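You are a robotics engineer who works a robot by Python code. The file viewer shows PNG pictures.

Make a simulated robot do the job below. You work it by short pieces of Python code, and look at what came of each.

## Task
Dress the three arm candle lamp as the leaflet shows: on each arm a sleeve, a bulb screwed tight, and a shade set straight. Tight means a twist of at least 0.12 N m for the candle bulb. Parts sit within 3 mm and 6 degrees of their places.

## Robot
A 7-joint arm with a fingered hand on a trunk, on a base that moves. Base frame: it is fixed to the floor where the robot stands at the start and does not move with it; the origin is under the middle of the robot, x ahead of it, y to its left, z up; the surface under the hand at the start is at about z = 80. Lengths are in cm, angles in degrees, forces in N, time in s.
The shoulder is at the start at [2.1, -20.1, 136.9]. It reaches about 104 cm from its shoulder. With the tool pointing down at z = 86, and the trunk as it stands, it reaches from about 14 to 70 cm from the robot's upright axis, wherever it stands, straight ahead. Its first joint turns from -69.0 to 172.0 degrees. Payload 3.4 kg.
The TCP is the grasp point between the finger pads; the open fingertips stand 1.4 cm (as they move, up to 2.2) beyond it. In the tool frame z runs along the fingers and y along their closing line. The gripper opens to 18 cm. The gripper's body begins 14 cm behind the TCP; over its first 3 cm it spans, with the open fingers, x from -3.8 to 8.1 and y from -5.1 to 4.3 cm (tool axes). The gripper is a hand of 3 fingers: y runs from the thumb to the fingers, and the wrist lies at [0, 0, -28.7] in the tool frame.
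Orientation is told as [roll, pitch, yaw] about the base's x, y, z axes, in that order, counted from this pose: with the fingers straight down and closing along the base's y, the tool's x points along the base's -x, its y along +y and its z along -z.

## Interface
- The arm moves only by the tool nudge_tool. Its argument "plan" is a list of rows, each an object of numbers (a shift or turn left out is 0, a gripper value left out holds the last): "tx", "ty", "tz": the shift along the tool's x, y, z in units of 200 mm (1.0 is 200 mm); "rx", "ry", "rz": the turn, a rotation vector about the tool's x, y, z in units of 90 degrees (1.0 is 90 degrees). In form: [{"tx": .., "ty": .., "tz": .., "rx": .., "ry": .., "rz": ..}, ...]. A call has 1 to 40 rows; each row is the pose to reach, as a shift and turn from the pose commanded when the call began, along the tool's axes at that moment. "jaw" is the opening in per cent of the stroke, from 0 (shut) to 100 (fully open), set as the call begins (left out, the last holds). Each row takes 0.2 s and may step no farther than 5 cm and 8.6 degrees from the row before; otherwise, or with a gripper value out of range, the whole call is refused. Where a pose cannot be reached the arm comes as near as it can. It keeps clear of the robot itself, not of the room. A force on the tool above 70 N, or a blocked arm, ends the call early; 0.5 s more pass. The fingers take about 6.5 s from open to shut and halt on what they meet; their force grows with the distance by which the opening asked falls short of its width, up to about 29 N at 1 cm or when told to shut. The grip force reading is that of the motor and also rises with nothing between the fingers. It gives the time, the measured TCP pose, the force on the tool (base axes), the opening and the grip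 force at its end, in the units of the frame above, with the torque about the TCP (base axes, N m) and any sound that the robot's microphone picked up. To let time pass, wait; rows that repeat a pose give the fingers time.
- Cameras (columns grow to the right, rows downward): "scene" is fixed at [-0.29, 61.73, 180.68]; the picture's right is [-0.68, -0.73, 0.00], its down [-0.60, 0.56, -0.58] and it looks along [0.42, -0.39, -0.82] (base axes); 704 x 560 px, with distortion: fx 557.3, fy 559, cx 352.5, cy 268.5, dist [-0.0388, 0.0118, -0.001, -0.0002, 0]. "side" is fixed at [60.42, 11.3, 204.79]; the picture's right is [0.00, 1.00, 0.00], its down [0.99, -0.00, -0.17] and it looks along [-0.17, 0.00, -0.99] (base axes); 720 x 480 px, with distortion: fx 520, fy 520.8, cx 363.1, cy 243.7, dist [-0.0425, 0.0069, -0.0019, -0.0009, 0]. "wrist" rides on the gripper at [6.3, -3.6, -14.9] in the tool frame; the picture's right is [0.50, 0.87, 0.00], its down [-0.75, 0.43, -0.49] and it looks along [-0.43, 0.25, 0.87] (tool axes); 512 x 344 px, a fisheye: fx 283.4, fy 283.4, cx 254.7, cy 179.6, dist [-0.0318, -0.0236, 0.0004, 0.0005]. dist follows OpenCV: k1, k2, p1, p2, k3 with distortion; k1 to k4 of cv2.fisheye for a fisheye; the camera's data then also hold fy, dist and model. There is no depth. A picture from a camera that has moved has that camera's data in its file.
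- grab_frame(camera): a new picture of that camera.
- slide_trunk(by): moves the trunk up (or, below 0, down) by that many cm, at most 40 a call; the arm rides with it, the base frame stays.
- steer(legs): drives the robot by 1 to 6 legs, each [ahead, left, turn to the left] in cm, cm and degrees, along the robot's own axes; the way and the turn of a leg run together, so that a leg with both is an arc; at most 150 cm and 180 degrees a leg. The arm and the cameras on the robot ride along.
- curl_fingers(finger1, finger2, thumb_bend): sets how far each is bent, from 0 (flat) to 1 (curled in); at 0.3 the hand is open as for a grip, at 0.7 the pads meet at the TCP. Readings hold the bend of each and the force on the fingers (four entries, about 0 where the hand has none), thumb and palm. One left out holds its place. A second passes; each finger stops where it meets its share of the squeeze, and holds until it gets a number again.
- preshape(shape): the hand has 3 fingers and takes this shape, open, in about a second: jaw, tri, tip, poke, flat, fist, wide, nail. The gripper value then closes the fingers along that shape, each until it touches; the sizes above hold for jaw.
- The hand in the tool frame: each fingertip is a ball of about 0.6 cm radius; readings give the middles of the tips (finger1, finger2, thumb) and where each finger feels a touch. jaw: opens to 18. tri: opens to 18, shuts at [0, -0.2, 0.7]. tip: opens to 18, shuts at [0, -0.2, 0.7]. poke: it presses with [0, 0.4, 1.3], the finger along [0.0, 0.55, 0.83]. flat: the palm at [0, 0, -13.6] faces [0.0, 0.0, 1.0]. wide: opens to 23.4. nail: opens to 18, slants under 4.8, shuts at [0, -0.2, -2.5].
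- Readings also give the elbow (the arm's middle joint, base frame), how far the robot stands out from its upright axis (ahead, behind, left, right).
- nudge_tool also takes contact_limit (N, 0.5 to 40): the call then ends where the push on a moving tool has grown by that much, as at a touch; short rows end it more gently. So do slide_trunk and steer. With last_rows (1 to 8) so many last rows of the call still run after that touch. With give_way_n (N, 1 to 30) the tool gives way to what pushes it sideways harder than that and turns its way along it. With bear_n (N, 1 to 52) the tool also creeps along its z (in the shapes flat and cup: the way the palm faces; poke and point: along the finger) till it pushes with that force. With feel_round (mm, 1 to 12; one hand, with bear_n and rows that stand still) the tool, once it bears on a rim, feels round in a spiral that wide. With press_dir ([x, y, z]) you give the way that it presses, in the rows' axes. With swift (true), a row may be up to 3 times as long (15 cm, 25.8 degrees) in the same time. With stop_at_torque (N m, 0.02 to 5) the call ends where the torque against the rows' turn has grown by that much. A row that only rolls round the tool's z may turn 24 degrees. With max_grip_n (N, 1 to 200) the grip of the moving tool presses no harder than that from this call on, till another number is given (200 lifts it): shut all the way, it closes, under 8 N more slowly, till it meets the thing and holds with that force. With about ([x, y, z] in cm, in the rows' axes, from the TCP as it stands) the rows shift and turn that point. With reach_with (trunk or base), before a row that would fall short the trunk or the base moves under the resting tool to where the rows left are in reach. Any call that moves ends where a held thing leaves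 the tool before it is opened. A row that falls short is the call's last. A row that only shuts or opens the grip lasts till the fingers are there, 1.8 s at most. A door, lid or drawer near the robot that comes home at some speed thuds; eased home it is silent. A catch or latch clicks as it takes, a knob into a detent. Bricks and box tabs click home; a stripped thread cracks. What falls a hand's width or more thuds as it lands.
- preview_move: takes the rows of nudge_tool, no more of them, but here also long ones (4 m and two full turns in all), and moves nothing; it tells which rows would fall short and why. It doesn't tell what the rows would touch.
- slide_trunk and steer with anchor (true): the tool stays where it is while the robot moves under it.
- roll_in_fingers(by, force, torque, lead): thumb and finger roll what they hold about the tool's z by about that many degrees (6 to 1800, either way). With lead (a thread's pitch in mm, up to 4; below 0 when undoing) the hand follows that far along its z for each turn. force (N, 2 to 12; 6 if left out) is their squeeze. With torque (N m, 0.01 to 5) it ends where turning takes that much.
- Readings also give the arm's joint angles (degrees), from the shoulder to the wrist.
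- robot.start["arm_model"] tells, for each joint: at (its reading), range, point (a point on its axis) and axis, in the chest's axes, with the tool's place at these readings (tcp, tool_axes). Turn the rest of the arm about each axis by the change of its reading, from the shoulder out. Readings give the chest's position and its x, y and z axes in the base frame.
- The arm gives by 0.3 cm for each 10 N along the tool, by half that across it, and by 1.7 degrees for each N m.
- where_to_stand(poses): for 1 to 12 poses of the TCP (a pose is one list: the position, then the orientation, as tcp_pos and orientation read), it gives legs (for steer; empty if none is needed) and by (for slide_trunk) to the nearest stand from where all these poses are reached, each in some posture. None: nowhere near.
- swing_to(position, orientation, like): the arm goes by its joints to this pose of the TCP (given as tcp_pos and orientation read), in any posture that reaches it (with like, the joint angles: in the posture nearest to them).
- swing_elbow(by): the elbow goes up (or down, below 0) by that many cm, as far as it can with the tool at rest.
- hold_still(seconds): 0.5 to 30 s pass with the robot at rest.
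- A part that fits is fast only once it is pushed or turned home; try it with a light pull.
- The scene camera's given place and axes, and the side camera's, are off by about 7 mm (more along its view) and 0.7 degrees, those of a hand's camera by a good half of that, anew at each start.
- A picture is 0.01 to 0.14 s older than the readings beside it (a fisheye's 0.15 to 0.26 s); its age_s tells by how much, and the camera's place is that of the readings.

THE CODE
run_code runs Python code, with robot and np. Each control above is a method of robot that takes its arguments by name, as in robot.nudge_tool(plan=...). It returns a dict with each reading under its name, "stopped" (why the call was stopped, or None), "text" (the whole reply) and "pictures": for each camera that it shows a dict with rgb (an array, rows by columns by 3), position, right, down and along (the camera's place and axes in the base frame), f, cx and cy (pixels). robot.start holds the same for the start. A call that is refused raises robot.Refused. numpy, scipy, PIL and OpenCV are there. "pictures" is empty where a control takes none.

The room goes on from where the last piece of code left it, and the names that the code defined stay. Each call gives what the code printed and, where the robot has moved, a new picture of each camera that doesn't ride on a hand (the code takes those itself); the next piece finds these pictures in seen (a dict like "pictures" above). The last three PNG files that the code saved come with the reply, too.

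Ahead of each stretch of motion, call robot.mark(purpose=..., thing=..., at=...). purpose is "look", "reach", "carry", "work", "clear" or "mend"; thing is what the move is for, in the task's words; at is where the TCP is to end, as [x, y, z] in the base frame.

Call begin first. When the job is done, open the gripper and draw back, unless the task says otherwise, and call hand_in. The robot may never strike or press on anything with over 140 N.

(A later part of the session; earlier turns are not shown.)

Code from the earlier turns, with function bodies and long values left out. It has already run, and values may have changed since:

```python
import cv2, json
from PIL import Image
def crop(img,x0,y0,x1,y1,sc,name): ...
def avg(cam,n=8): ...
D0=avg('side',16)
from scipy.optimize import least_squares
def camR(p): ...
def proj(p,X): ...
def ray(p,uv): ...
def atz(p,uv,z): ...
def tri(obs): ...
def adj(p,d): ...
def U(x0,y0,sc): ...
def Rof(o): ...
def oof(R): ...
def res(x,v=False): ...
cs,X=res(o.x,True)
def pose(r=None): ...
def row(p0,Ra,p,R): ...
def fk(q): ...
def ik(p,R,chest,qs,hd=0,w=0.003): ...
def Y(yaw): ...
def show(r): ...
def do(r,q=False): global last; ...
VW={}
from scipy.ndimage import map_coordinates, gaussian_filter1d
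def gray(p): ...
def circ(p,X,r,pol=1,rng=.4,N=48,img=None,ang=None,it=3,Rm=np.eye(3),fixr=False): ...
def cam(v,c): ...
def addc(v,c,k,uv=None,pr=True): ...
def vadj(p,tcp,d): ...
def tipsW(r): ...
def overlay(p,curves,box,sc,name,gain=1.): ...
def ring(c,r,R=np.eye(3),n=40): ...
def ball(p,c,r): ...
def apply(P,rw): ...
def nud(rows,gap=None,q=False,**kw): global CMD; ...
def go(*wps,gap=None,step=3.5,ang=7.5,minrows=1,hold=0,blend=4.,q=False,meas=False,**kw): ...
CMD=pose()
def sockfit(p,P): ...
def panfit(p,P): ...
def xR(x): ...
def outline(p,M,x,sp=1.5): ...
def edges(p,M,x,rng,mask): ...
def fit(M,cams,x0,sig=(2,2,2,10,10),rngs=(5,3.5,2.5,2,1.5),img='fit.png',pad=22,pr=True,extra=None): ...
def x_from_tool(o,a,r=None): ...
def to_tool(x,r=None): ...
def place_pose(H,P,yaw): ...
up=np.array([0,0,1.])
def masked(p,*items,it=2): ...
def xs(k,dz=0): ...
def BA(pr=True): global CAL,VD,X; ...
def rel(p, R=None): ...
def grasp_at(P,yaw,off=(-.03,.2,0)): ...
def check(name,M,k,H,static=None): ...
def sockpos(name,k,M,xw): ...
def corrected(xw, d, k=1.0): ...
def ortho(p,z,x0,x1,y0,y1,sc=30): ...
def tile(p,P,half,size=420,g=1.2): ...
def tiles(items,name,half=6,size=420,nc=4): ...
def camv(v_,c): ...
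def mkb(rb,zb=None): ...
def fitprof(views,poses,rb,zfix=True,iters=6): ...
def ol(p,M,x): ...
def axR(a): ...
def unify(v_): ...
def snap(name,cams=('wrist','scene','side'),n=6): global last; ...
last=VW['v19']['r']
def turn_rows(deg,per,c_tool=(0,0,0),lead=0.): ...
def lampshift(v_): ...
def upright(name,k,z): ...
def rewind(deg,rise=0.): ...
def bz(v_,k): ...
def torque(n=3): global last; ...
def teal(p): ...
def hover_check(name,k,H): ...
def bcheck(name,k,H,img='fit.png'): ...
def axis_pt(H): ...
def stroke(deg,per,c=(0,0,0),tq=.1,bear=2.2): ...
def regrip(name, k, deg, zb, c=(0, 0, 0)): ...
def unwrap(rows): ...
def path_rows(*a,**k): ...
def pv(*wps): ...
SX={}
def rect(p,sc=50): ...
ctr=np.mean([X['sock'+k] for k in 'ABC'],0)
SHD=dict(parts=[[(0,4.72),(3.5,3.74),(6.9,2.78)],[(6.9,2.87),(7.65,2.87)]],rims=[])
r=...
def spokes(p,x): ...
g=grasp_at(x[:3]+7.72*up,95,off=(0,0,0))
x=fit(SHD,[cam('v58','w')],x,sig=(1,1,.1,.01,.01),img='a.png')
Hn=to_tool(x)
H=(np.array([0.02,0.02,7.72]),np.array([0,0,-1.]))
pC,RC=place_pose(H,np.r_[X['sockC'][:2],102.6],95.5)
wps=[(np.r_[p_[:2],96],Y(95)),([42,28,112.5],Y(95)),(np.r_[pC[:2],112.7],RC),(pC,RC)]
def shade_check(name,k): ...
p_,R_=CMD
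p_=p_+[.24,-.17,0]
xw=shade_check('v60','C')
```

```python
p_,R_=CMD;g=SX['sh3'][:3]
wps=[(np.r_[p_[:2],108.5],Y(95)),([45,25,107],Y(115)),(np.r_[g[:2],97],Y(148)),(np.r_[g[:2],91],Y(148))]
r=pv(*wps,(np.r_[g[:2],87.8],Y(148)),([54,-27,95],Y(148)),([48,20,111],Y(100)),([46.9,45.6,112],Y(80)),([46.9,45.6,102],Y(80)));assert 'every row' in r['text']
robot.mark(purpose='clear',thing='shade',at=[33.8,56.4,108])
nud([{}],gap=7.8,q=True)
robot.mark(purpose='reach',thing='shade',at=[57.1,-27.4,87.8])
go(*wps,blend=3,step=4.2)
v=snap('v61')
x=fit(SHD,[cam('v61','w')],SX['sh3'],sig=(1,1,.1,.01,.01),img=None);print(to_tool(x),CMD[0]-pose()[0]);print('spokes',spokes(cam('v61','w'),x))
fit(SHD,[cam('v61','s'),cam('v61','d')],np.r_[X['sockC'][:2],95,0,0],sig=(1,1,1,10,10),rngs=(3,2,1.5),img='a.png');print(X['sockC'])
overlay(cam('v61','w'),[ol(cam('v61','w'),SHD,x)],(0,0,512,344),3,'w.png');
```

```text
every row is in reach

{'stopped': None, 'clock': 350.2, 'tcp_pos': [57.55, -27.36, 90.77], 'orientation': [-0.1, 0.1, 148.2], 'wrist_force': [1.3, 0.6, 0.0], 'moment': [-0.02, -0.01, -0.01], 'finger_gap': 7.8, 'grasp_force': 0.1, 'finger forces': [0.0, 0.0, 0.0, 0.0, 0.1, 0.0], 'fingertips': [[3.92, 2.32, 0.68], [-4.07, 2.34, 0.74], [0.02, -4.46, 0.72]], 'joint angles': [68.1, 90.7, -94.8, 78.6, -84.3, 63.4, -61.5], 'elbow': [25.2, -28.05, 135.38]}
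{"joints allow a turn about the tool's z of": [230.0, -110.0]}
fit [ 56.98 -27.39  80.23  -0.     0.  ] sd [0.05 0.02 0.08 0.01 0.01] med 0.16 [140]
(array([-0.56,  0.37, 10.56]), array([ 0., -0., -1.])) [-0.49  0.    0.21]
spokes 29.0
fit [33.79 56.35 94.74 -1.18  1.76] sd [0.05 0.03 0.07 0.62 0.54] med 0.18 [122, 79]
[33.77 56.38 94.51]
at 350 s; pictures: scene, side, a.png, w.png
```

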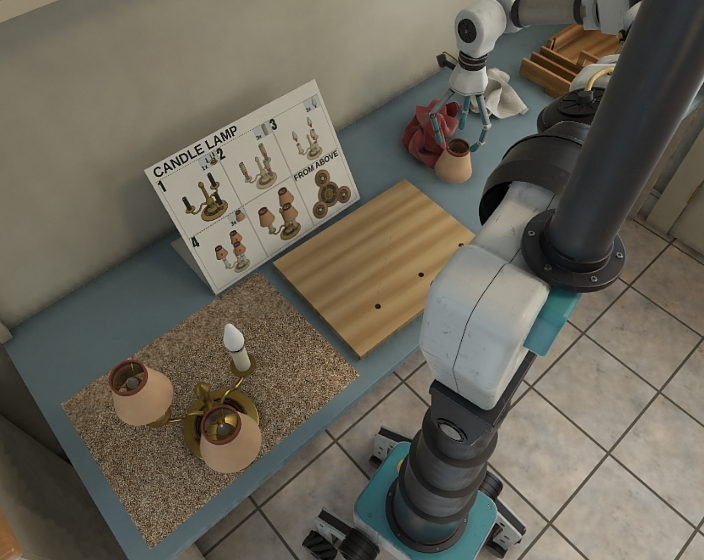

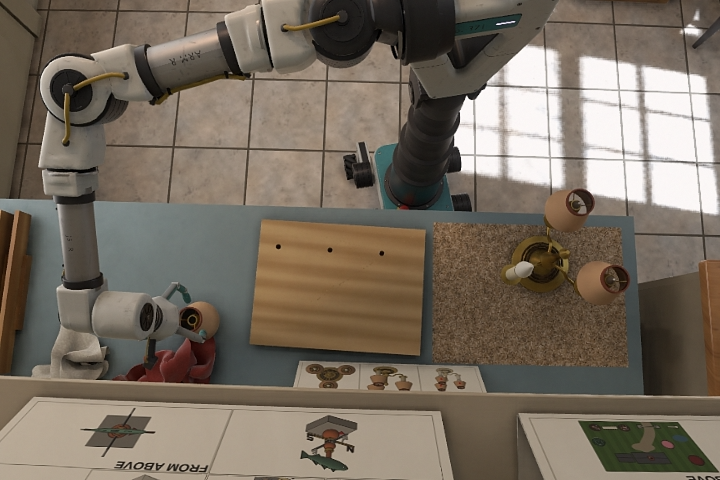

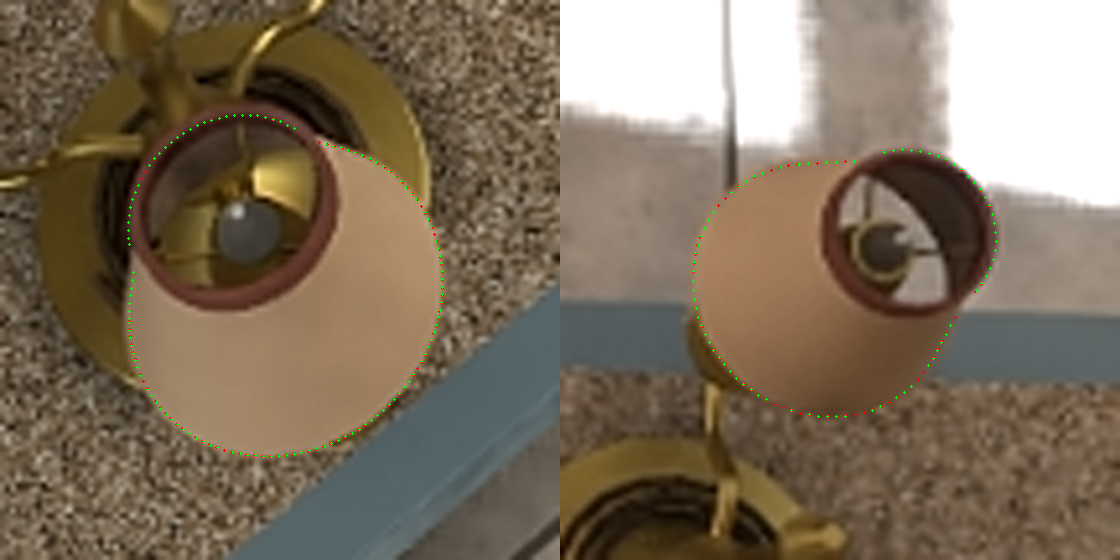

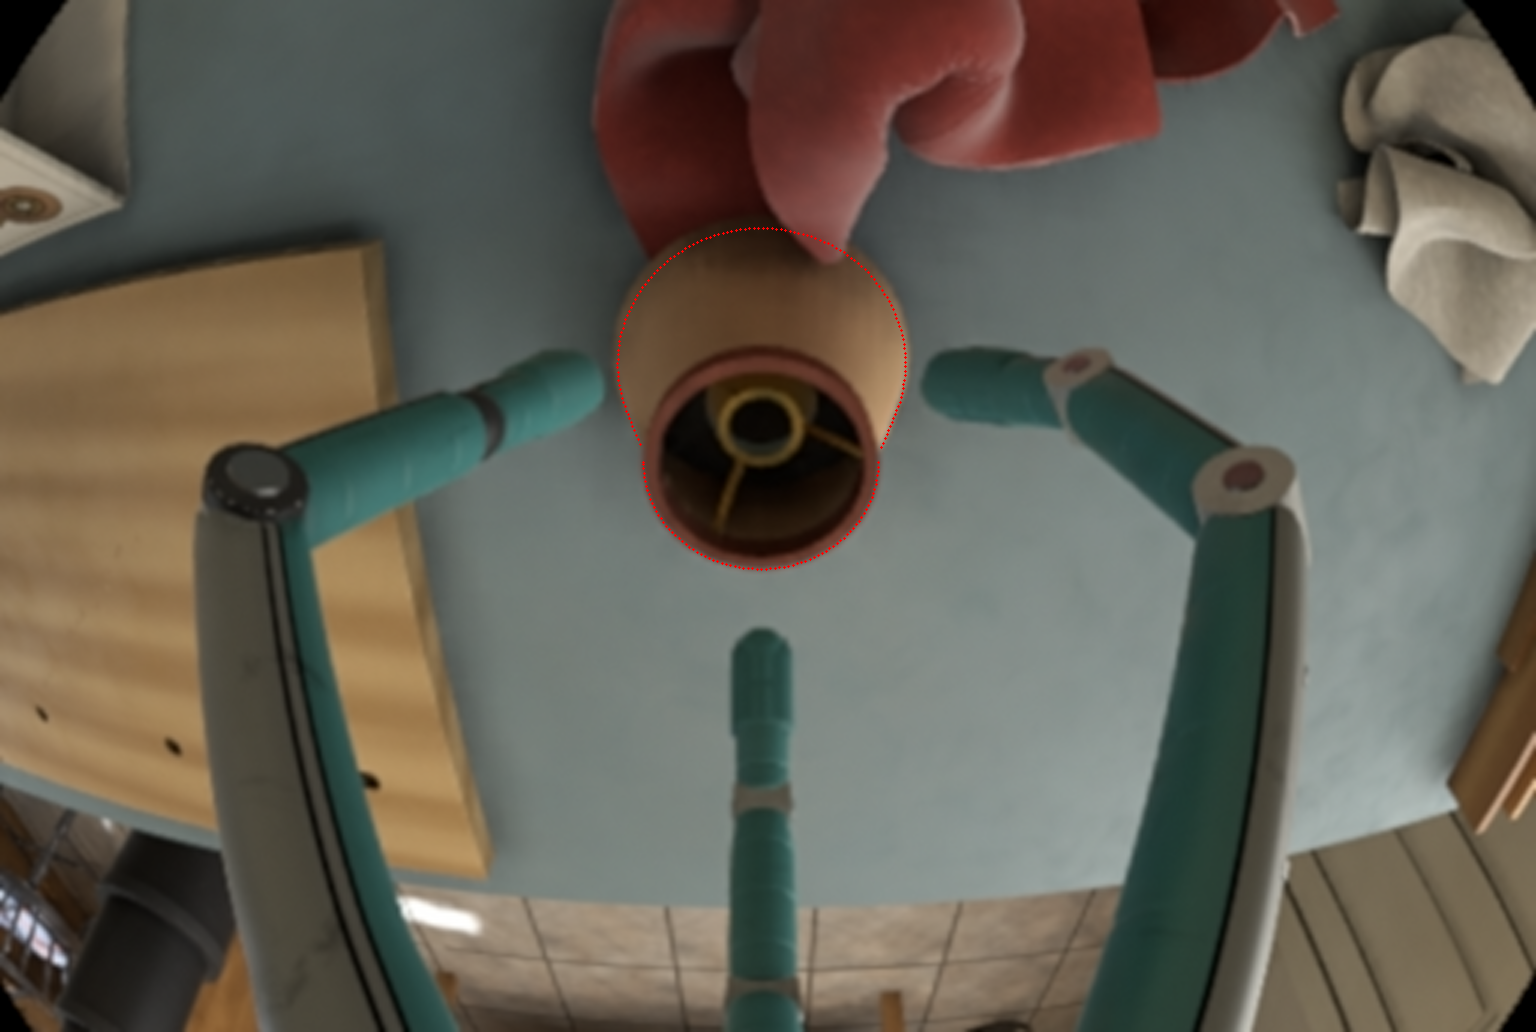

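```python
g=grasp_at(x[:3]+[.05,0,7.7],148,off=(0,0,0))
go((g[0]+1.6*up,g[1]),g,gap=6.7,minrows=7,blend=1,q=True)
nud([{}],gap=0,max_grip_n=7.5)
assert min(last['finger forces'][i] for i in (0,1,4))>2 and last['finger_gap']>4.8
robot.mark(purpose='carry',thing='shade',at=[46.9,45.7,102.7])
H=(np.array([0.02,0.04,7.75]),np.array([0,0,-1.]))
pA,RA=place_pose(H,np.r_[X['sockA'][:2],102.6],80);pA=rel(pA)
p_,R_=CMD
wps=[(p_+[-.3,0,.8],Y(148)),(p_+[-3,0,3],Y(148)),(p_+[-6,1,9],Y(145)),([47.5,22,112.5],Y(95)),(np.r_[pA[:2],112.7],RA),(pA,RA)]
rows=path_rows(wps,3.4,7.5,blend=4,start=CMD);print(len(rows),[ (apply(CMD,r)[0]-p_).round(1) for r in rows[:5]])
nud(rows)
xw=shade_check('v62','A')
```

```text
CMD reset
{'stopped': None, 'clock': 353.4, 'tcp_pos': [57.03, -27.4, 87.95], 'orientation': [-0.1, 0.1, 148.2], 'wrist_force': [0.0, 0.2, 1.0], 'moment': [-0.02, 0.01, -0.04], 'finger_gap': 5.25, 'grasp_force': 7.7, 'finger forces': [6.7, 5.5, 0.1, 0.0, 7.3, 0.0], 'fingertips': [[2.86, 1.64, 0.67], [-2.86, 1.63, 0.76], [-0.02, -3.19, 0.76]], 'joint angles': [65.4, 89.5, -96.6, 77.5, -83.0, 59.1, -62.0], 'elbow': [25.64, -28.0, 135.12]}
{'mean force': [0.04, 0.08, 0.46], 'touch': [[2.58, 1.5, 0.78], [-2.45, 1.45, 0.83], [-0.03, -2.8, 0.73]], "joints allow a turn about the tool's z of": [230.0, -100.0]}
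28 [array([-0.5,  0. ,  1. ]), array([-2.2,  0. ,  2.4]), array([-4.1,  0.4,  5.2]), array([-5.4,  1.2,  7.9]), array([-6.1,  3.4,  9.7])]
{'stopped': None, 'clock': 360.1, 'tcp_pos': [46.92, 45.78, 110.69], 'orientation': [0.0, -0.4, 79.9], 'wrist_force': [-0.8, -0.1, 0.1], 'moment': [-0.02, 0.01, 0.01], 'finger_gap': 5.23, 'grasp_force': 7.9, 'finger forces': [6.8, 5.5, 0.0, 0.0, 7.8, 0.0], 'fingertips': [[2.86, 1.64, 0.67], [-2.81, 1.57, 0.68], [-0.02, -3.19, 0.76]], 'joint angles': [90.1, 12.3, -85.9, 100.0, -89.7, 93.7, 107.9], 'elbow': [54.73, 11.34, 137.1]}
{'touch': [[2.56, 1.42, 0.8], [-2.38, 1.35, 0.81], [-0.01, -2.87, 0.76]], "joints allow a turn about the tool's z of": [60.0, -270.0]}
fit [ 47.07  45.33 102.99   0.6    3.41] sd [0.02 0.02 0.08 0.33 0.73] med 0.16 [177]
[ 0.45 -0.18  7.74] [ -3.9    0.02 -57.17]
fit [ 46.77  45.59 102.98  -0.07  -0.44] sd [0.04 0.04 0.02 0.01 0.01] med 0.19 [88]
fit [ 46.82  45.71 103.05  -0.07  -0.44] sd [0.02 0.02 0.03 0.01 0.01] med 0.19 [98, 80]
off [0.11 0.05] [ 0.07 -0.07]
at 360 s; pictures: scene, side, fit.png
```

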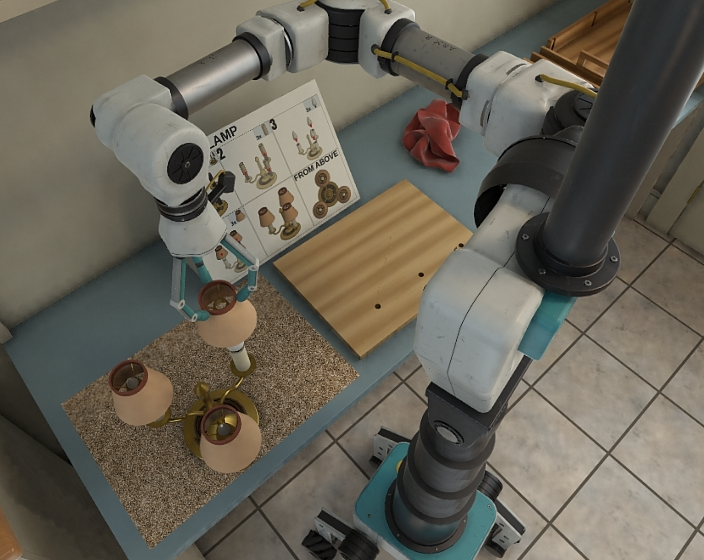

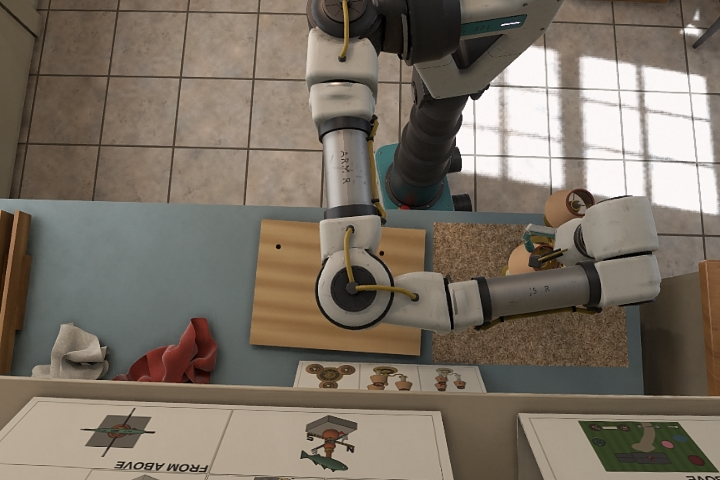

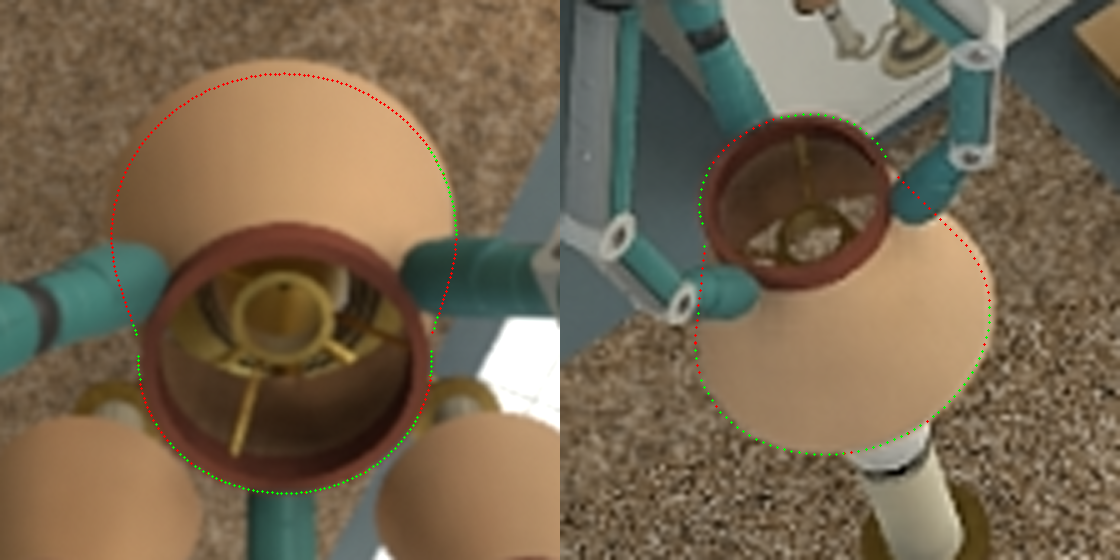

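```python
def mks(rb,rt,h): return dict(parts=[[(0,rb),((h-.75)/2,(rb+2.78)/2),(h-.75,2.78)],[(h-.75,rt),(h,rt)]],rims=[])
UV=[(camv('v1','w'),'sh1'),(camv('v9','w'),'sh1'),(cam('v0','s'),'sh1'),(cam('v0','d'),'sh1'),(camv('v2','w'),'sh2'),(cam('v0','s'),'sh2'),(cam('v0','d'),'sh2'),(cam('v0','s'),'sh3'),(cam('v0','d'),'sh3'),(camv('v0','w'),'sh3'),(cam('v51','w'),'a'),(cam('v57','w'),'b'),(cam('v61','w'),'c')]
PP={k:SX[k].copy() for k in SX};PP.update(a=np.array([53.31,6.07,81.8,0,0]),b=np.array([57.99,-9.07,81.8,0,0]),c=np.array([56.98,-27.39,80.1,0,0]))
Z0=dict(sh1=81.7,sh2=81.7,sh3=80.,a=81.75,b=81.75,c=80.05);dims=np.array([4.72,2.87,7.65]);ks=list(PP)
for it in range(5):
    M=mks(*dims);E=[(p,k,edges(p,M,PP[k],2.5 if it<2 else 1.5,teal(p))) for p,k in UV]
    def f(x):
        r=[]
        for p,k,(L,e,n,w) in E:
            i=ks.index(k);rr=np.hypot(L[:,0],L[:,1]);t=np.clip(L[:,2]/(dims[2]-.75),0,1);L2=L.copy()
            L2[:,:2]*=((rr+x[0]*(1-t)+x[1]*(t>.99))/rr)[:,None];L2[:,2]+=x[2]*t
            r.append(w*((proj(p,PP[k][:3]+x[3+3*i:6+3*i]+L2)-e)*n).sum(1))
        r.append([(PP[k][2]+x[5+3*i]-Z0[k])*5 for i,k in enumerate(ks)]);return np.concatenate(r)
    o=least_squares(f,np.zeros(3+3*len(ks)),loss='soft_l1',f_scale=.3);dims+=o.x[:3]
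    for i,k in enumerate(ks): PP[k][:3]+=o.x[3+3*i:6+3*i]
print(dims,PP);SHD=mks(*dims)
for n_ in ('v52','v53','v58','v59','v62'):
    r=VW[n_]['r'];a=fit(SHD,[cam(n_,'w')],x_from_tool(*H,r=r),sig=(1,1,.1,10,10),rngs=(5,3,2,1.5),img=None,pr=False);Hn=to_tool(a,r);print(n_,a,Hn[0],Hn[1]*57.3)
fit(SHD,[cam('v62','s')],a,sig=(1,1,.05,10,10),rngs=(3,2,1.5),img=None)
xw=fit(SHD,[cam('v62','w'),cam('v62','s')],a,sig=(1,1,.2,10,10),rngs=(3,2,1.5));print(X['sockA'])
for k in 'BC': fit(SHD,[cam('v61','s'),cam('v61','d')],np.r_[X['sock'+k][:2],94.9,0,0],sig=(1,1,1,10,10),rngs=(2,1.5,1.2),img=None)
```

```text
[4.77 2.82 7.93] {'sh1': array([53.14,  6.17, 81.71,  0.  , -0.  ]), 'sh2': array([57.96, -9.14, 81.65, -0.  ,  0.  ]), 'sh3': array([ 57.27, -27.43,  79.87,  -0.  ,   0.  ]), 'a': array([53.29,  6.11, 81.73,  0.  ,  0.  ]), 'b': array([58.08, -9.21, 82.02,  0.  ,  0.  ]), 'c': array([ 57.33, -27.4 ,  80.58,   0.  ,   0.  ])}
v52 [53.25  6.05 81.86  0.01  0.13] [0.04 0.02 7.71] [ -0.04   0.03 -57.3 ]
v53 [ 49.72  62.38 102.51   0.03   0.28] [ 0.09 -0.02  7.74] [ -0.38   0.09 -57.3 ]
v58 [57.9  -9.07 81.86  0.07 -0.06] [0.03 0.14 7.72] [  0.29   0.03 -57.3 ]
v59 [ 33.6   56.52 102.29  -0.53  -1.18] [-0.09  0.03  7.78] [  1.23   0.96 -57.28]
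v62 [ 47.05  45.4  102.97   1.     1.48] [ 0.38 -0.15  7.76] [ -2.07  -0.71 -57.26]
fit [ 46.9   45.49 102.97  -1.43   1.94] sd [0.07 0.04 0.05 1.07 0.58] med 0.1 [92]
fit [ 47.03  45.41 102.69   0.39   3.38] sd [0.02 0.02 0.04 0.28 0.39] med 0.17 [181, 90]
[46.89 45.65 94.51]
fit [49.59 62.39 94.82  1.25 -0.1 ] sd [0.05 0.03 0.08 0.84 0.61] med 0.16 [118, 77]
fit [33.72 56.39 94.98  0.67 -0.3 ] sd [0.04 0.03 0.07 0.54 0.42] med 0.14 [123, 77]
at 360 s; pictures: fit.png
```

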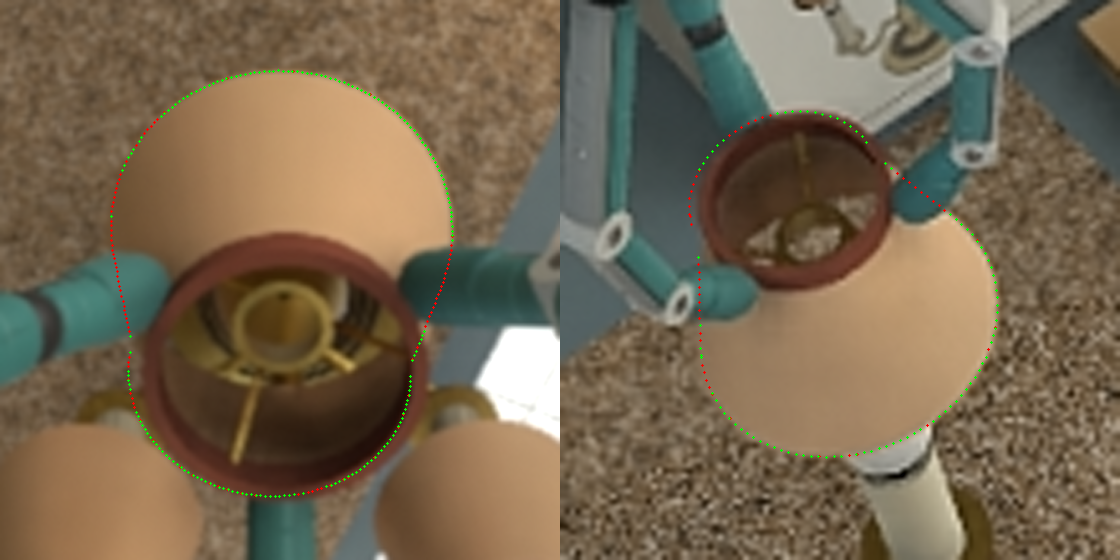

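```python
p_,R_=corrected(np.array([47.0,45.44,102.97,-1.3,2.2]),(-.1,.2))
go((p_-1.8*up,R_),(p_-8.9*up,R_),step=.42,blend=.3,contact_limit=4)
snap('v63');H=(np.array([.38,-.17,7.76]),np.array([-.047,.027,-1]))
a=fit(SHD,[cam('v63','w')],x_from_tool(*H),sig=(1,1,.1,10,10),rngs=(2,1.5),img=None)
fit(SHD,[cam('v63','s')],a,sig=(1,1,.1,10,10),rngs=(2,1.5),img=None)
fit(SHD,[cam('v63','w'),cam('v63','s')],a,sig=(1,1,.2,10,10),rngs=(2,1.5))
```

```text
{'stopped': "stopped in row 23: the force on the tool changed by as much as was asked; the commanded pose now lies on the row's line, as far along as the tool got", 'clock': 365.2, 'tcp_pos': [46.94, 45.7, 102.72], 'orientation': [1.8, -2.0, 79.9], 'wrist_force': [-0.5, 0.2, 0.4], 'moment': [0.01, 0.02, 0.01], 'finger_gap': 5.27, 'grasp_force': 7.8, 'finger forces': [7.0, 5.7, 0.0, 0.0, 7.2, 0.1], 'fingertips': [[2.86, 1.64, 0.67], [-2.81, 1.63, 0.54], [-0.02, -3.19, 0.76]], 'joint angles': [83.1, 14.1, -90.0, 100.1, -96.1, 87.3, 106.0], 'elbow': [54.23, 9.83, 131.97]}
{'touch': [[2.53, 1.44, 0.82], [-2.47, 1.43, 0.78], [0.0, -2.81, 0.85]], "joints allow a turn about the tool's z of": [70.0, -270.0], 'stopped in row 23': "the force on the tool changed by as much as was asked; the commanded pose now lies on the row's line, as far along as the tool got"}
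CMD reset
fit [46.8  45.5  94.98 -0.04  0.1 ] sd [0.02 0.02 0.08 0.33 0.6 ] med 0.12 [187]
fit [46.9  45.64 94.99 -2.85 -0.82] sd [0.08 0.05 0.1  1.14 0.82] med 0.15 [89]
fit [46.81 45.52 94.92 -0.26  0.49] sd [0.02 0.02 0.04 0.29 0.39] med 0.2 [186, 79]
at 365 s; pictures: scene, side, fit.png
```

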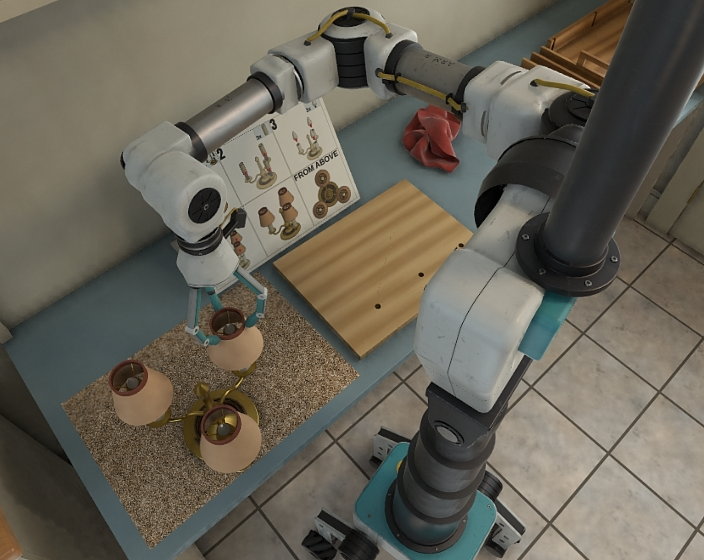

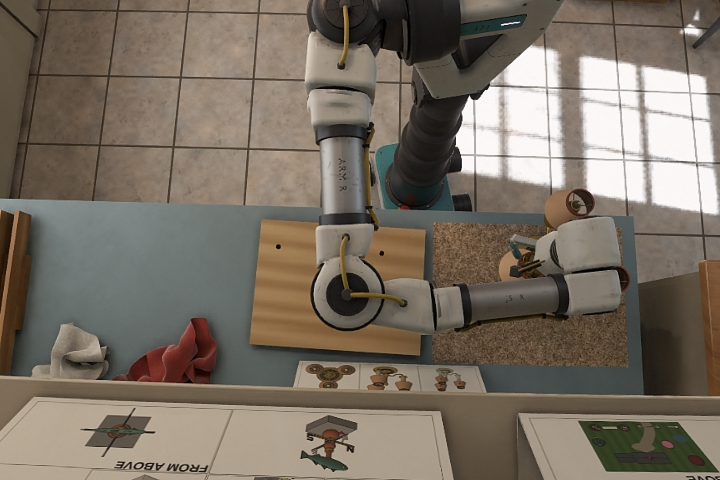

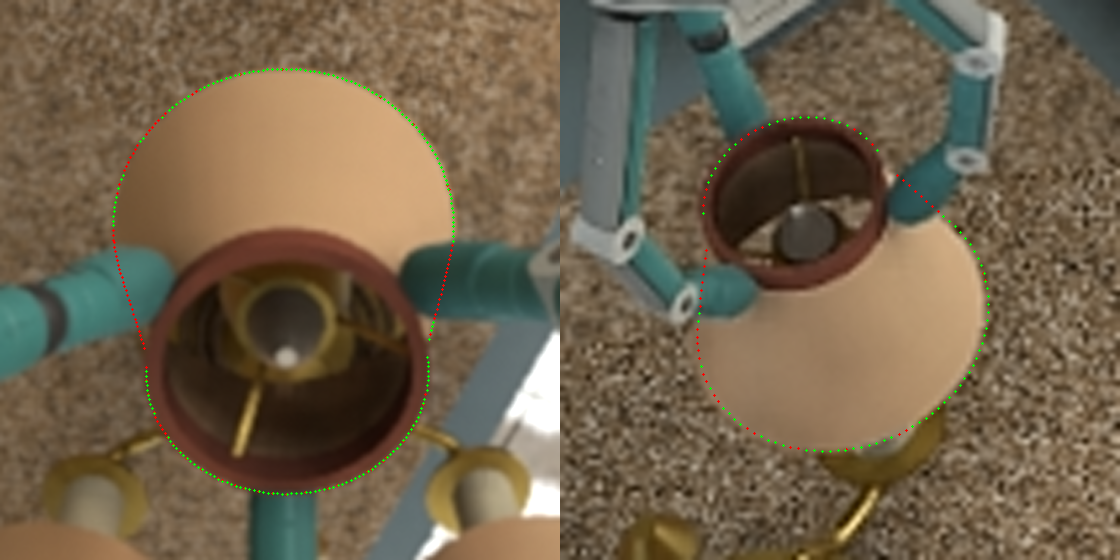

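```python
robot.mark(purpose='clear',thing='shade',at=[46,15,112])
nud([{}],gap=7.8,q=True)
p_,R_=CMD
go((np.r_[p_[:2],111],Y(80)),([46,15,112],Y(80)),gap=12,blend=4,step=3.5)
v=snap('v64',n=12)
for k in 'ABC':
    x=fit(SHD,[cam('v64','s'),cam('v64','d')],np.r_[X['sock'+k][:2],94.9,0,0],sig=(1,1,1,10,10),rngs=(2,1.5,1.2),img=None,pr=False)
    print(k,'offset',x[:2]-X['sock'+k][:2],'z',round(x[2],2),'tilt',x[3:])
tiles([(cam('v64',c),ctr+[0,0,-1],[ol(cam('v64',c),SHD,np.r_[X['sock'+k][:2],94.95,0,0]) for k in 'ABC']) for c in 'sdw'],'a.png',half=20,size=600,nc=3)
Image.fromarray(np.clip(np.abs(v['d']['rgb']-D0['rgb'])*3,0,255).astype(np.uint8)).save('b.png')
```

```text
{'stopped': None, 'clock': 369.8, 'tcp_pos': [46.05, 14.87, 111.91], 'orientation': [0.1, 0.0, 80.0], 'wrist_force': [0.7, -0.6, 0.0], 'moment': [0.0, 0.01, 0.0], 'finger_gap': 11.94, 'grasp_force': 0.0, 'finger forces': [0.0, 0.0, 0.0, 0.0, 0.0, 0.0], 'fingertips': [[5.64, 3.3, 0.73], [-5.77, 3.29, 0.79], [0.05, -6.67, 0.71]], 'joint angles': [88.7, 63.6, -80.9, 130.9, -85.4, 96.4, 87.5], 'elbow': [41.17, -19.71, 136.74]}
{"joints allow a turn about the tool's z of": [80.0, -250.0]}
A offset [-0.02 -0.02] z 94.92 tilt [-0.31  0.52]
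B offset [-0.02  0.01] z 94.8 tilt [ 1.28 -0.18]
C offset [-0.04  0.01] z 94.97 tilt [ 0.66 -0.28]
at 370 s; pictures: scene, side, a.png, b.png
```

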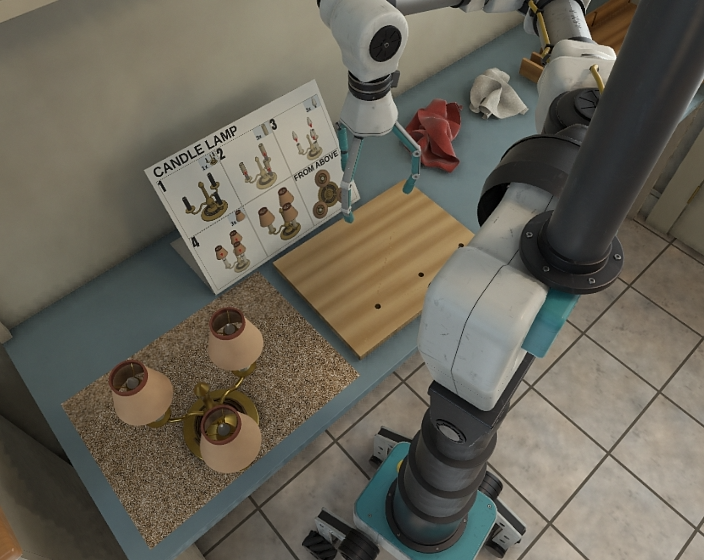

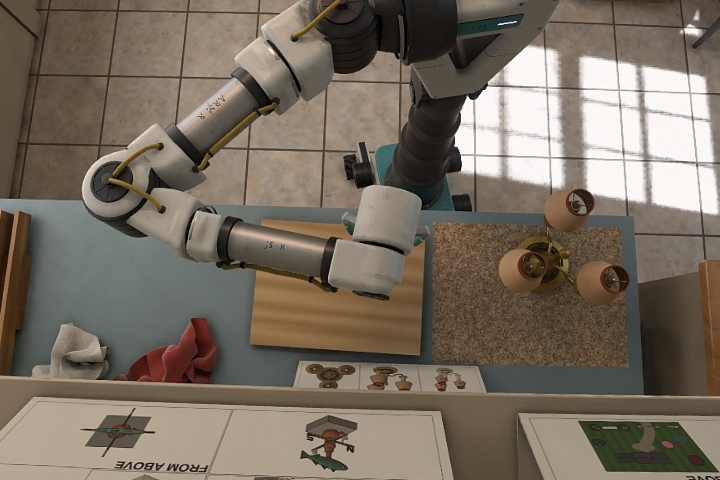

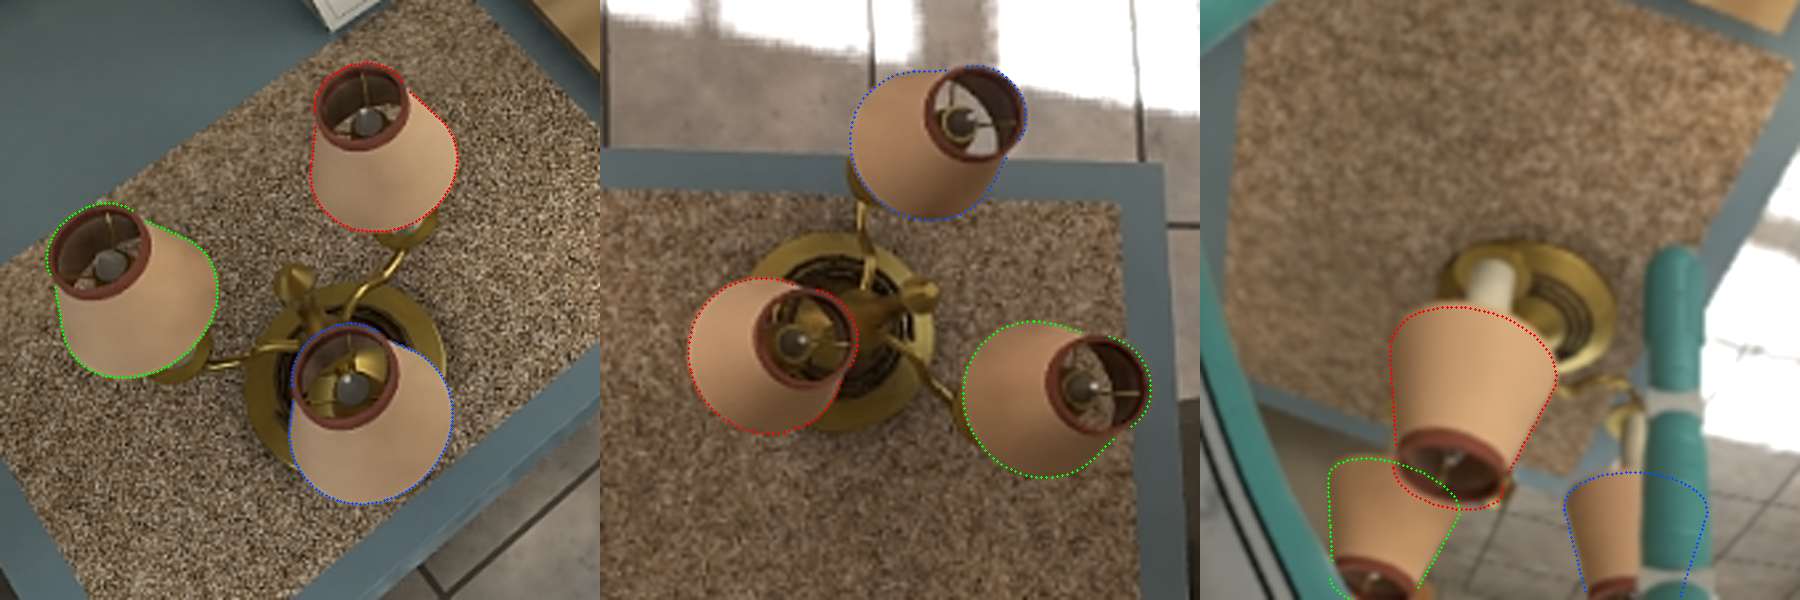

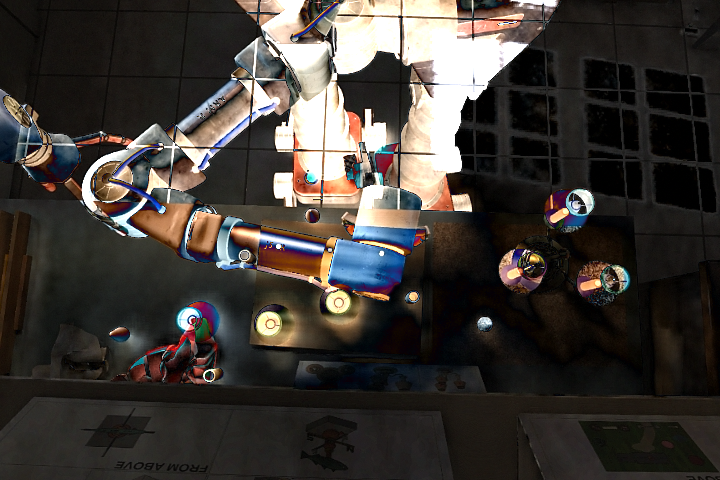

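```python
ims=[ortho(cam(n_,'d'),84,54,72,-48,-18,18) for n_ in ('v0','v30','v64')]
ims2=[ortho(cam(n_,'s'),84,54,80,-48,-18,18) for n_ in ('v0','v30','v64')]
Image.fromarray(np.clip(np.vstack([np.hstack(ims),np.hstack(ims2)])*1.5,0,255).astype(np.uint8)).save('a.png')
f=lambda im:(im[...,0]-.3*im[...,1]).astype(np.float32)
T_=f(ims[0])[165:285,110:370];best=[]
for a in range(-20,21):
    Mx=cv2.getRotationMatrix2D((240,225),a,1);r_=cv2.matchTemplate(cv2.warpAffine(f(ims[2]),Mx,ims[2].shape[1::-1]),T_,cv2.TM_CCOEFF_NORMED);_,m,_,l=cv2.minMaxLoc(r_);best.append((round(m,3),a,(l[1]-165)/18,(l[0]-110)/18))
print(max(best))
```

```text
(0.778, -5, -1.1111111111111112, 0.3888888888888889)
at 370 s; pictures: a.png
```

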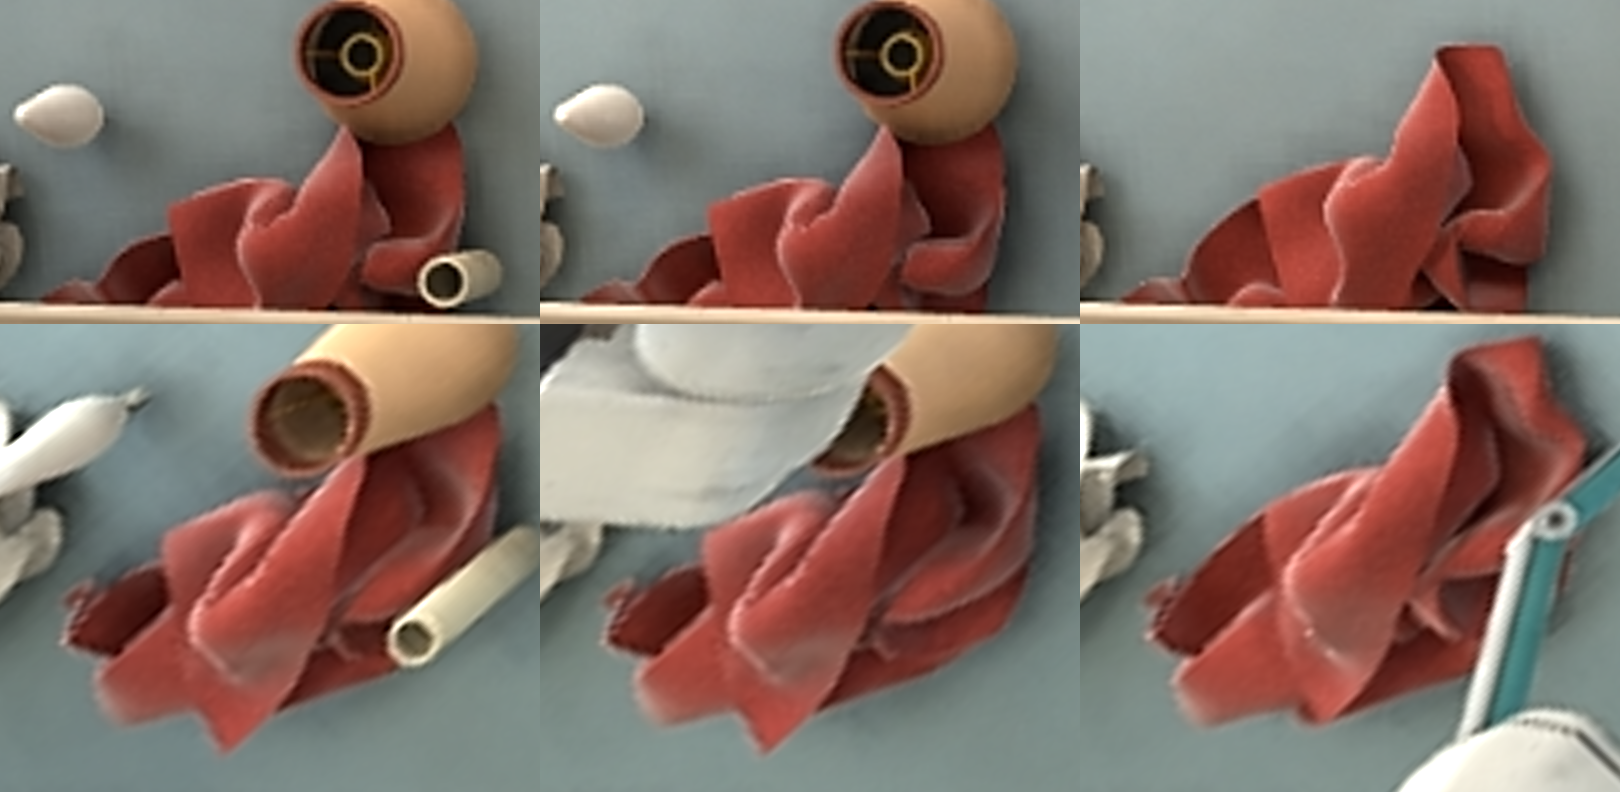

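Request:
hand_in()

```text
Handed in.
```

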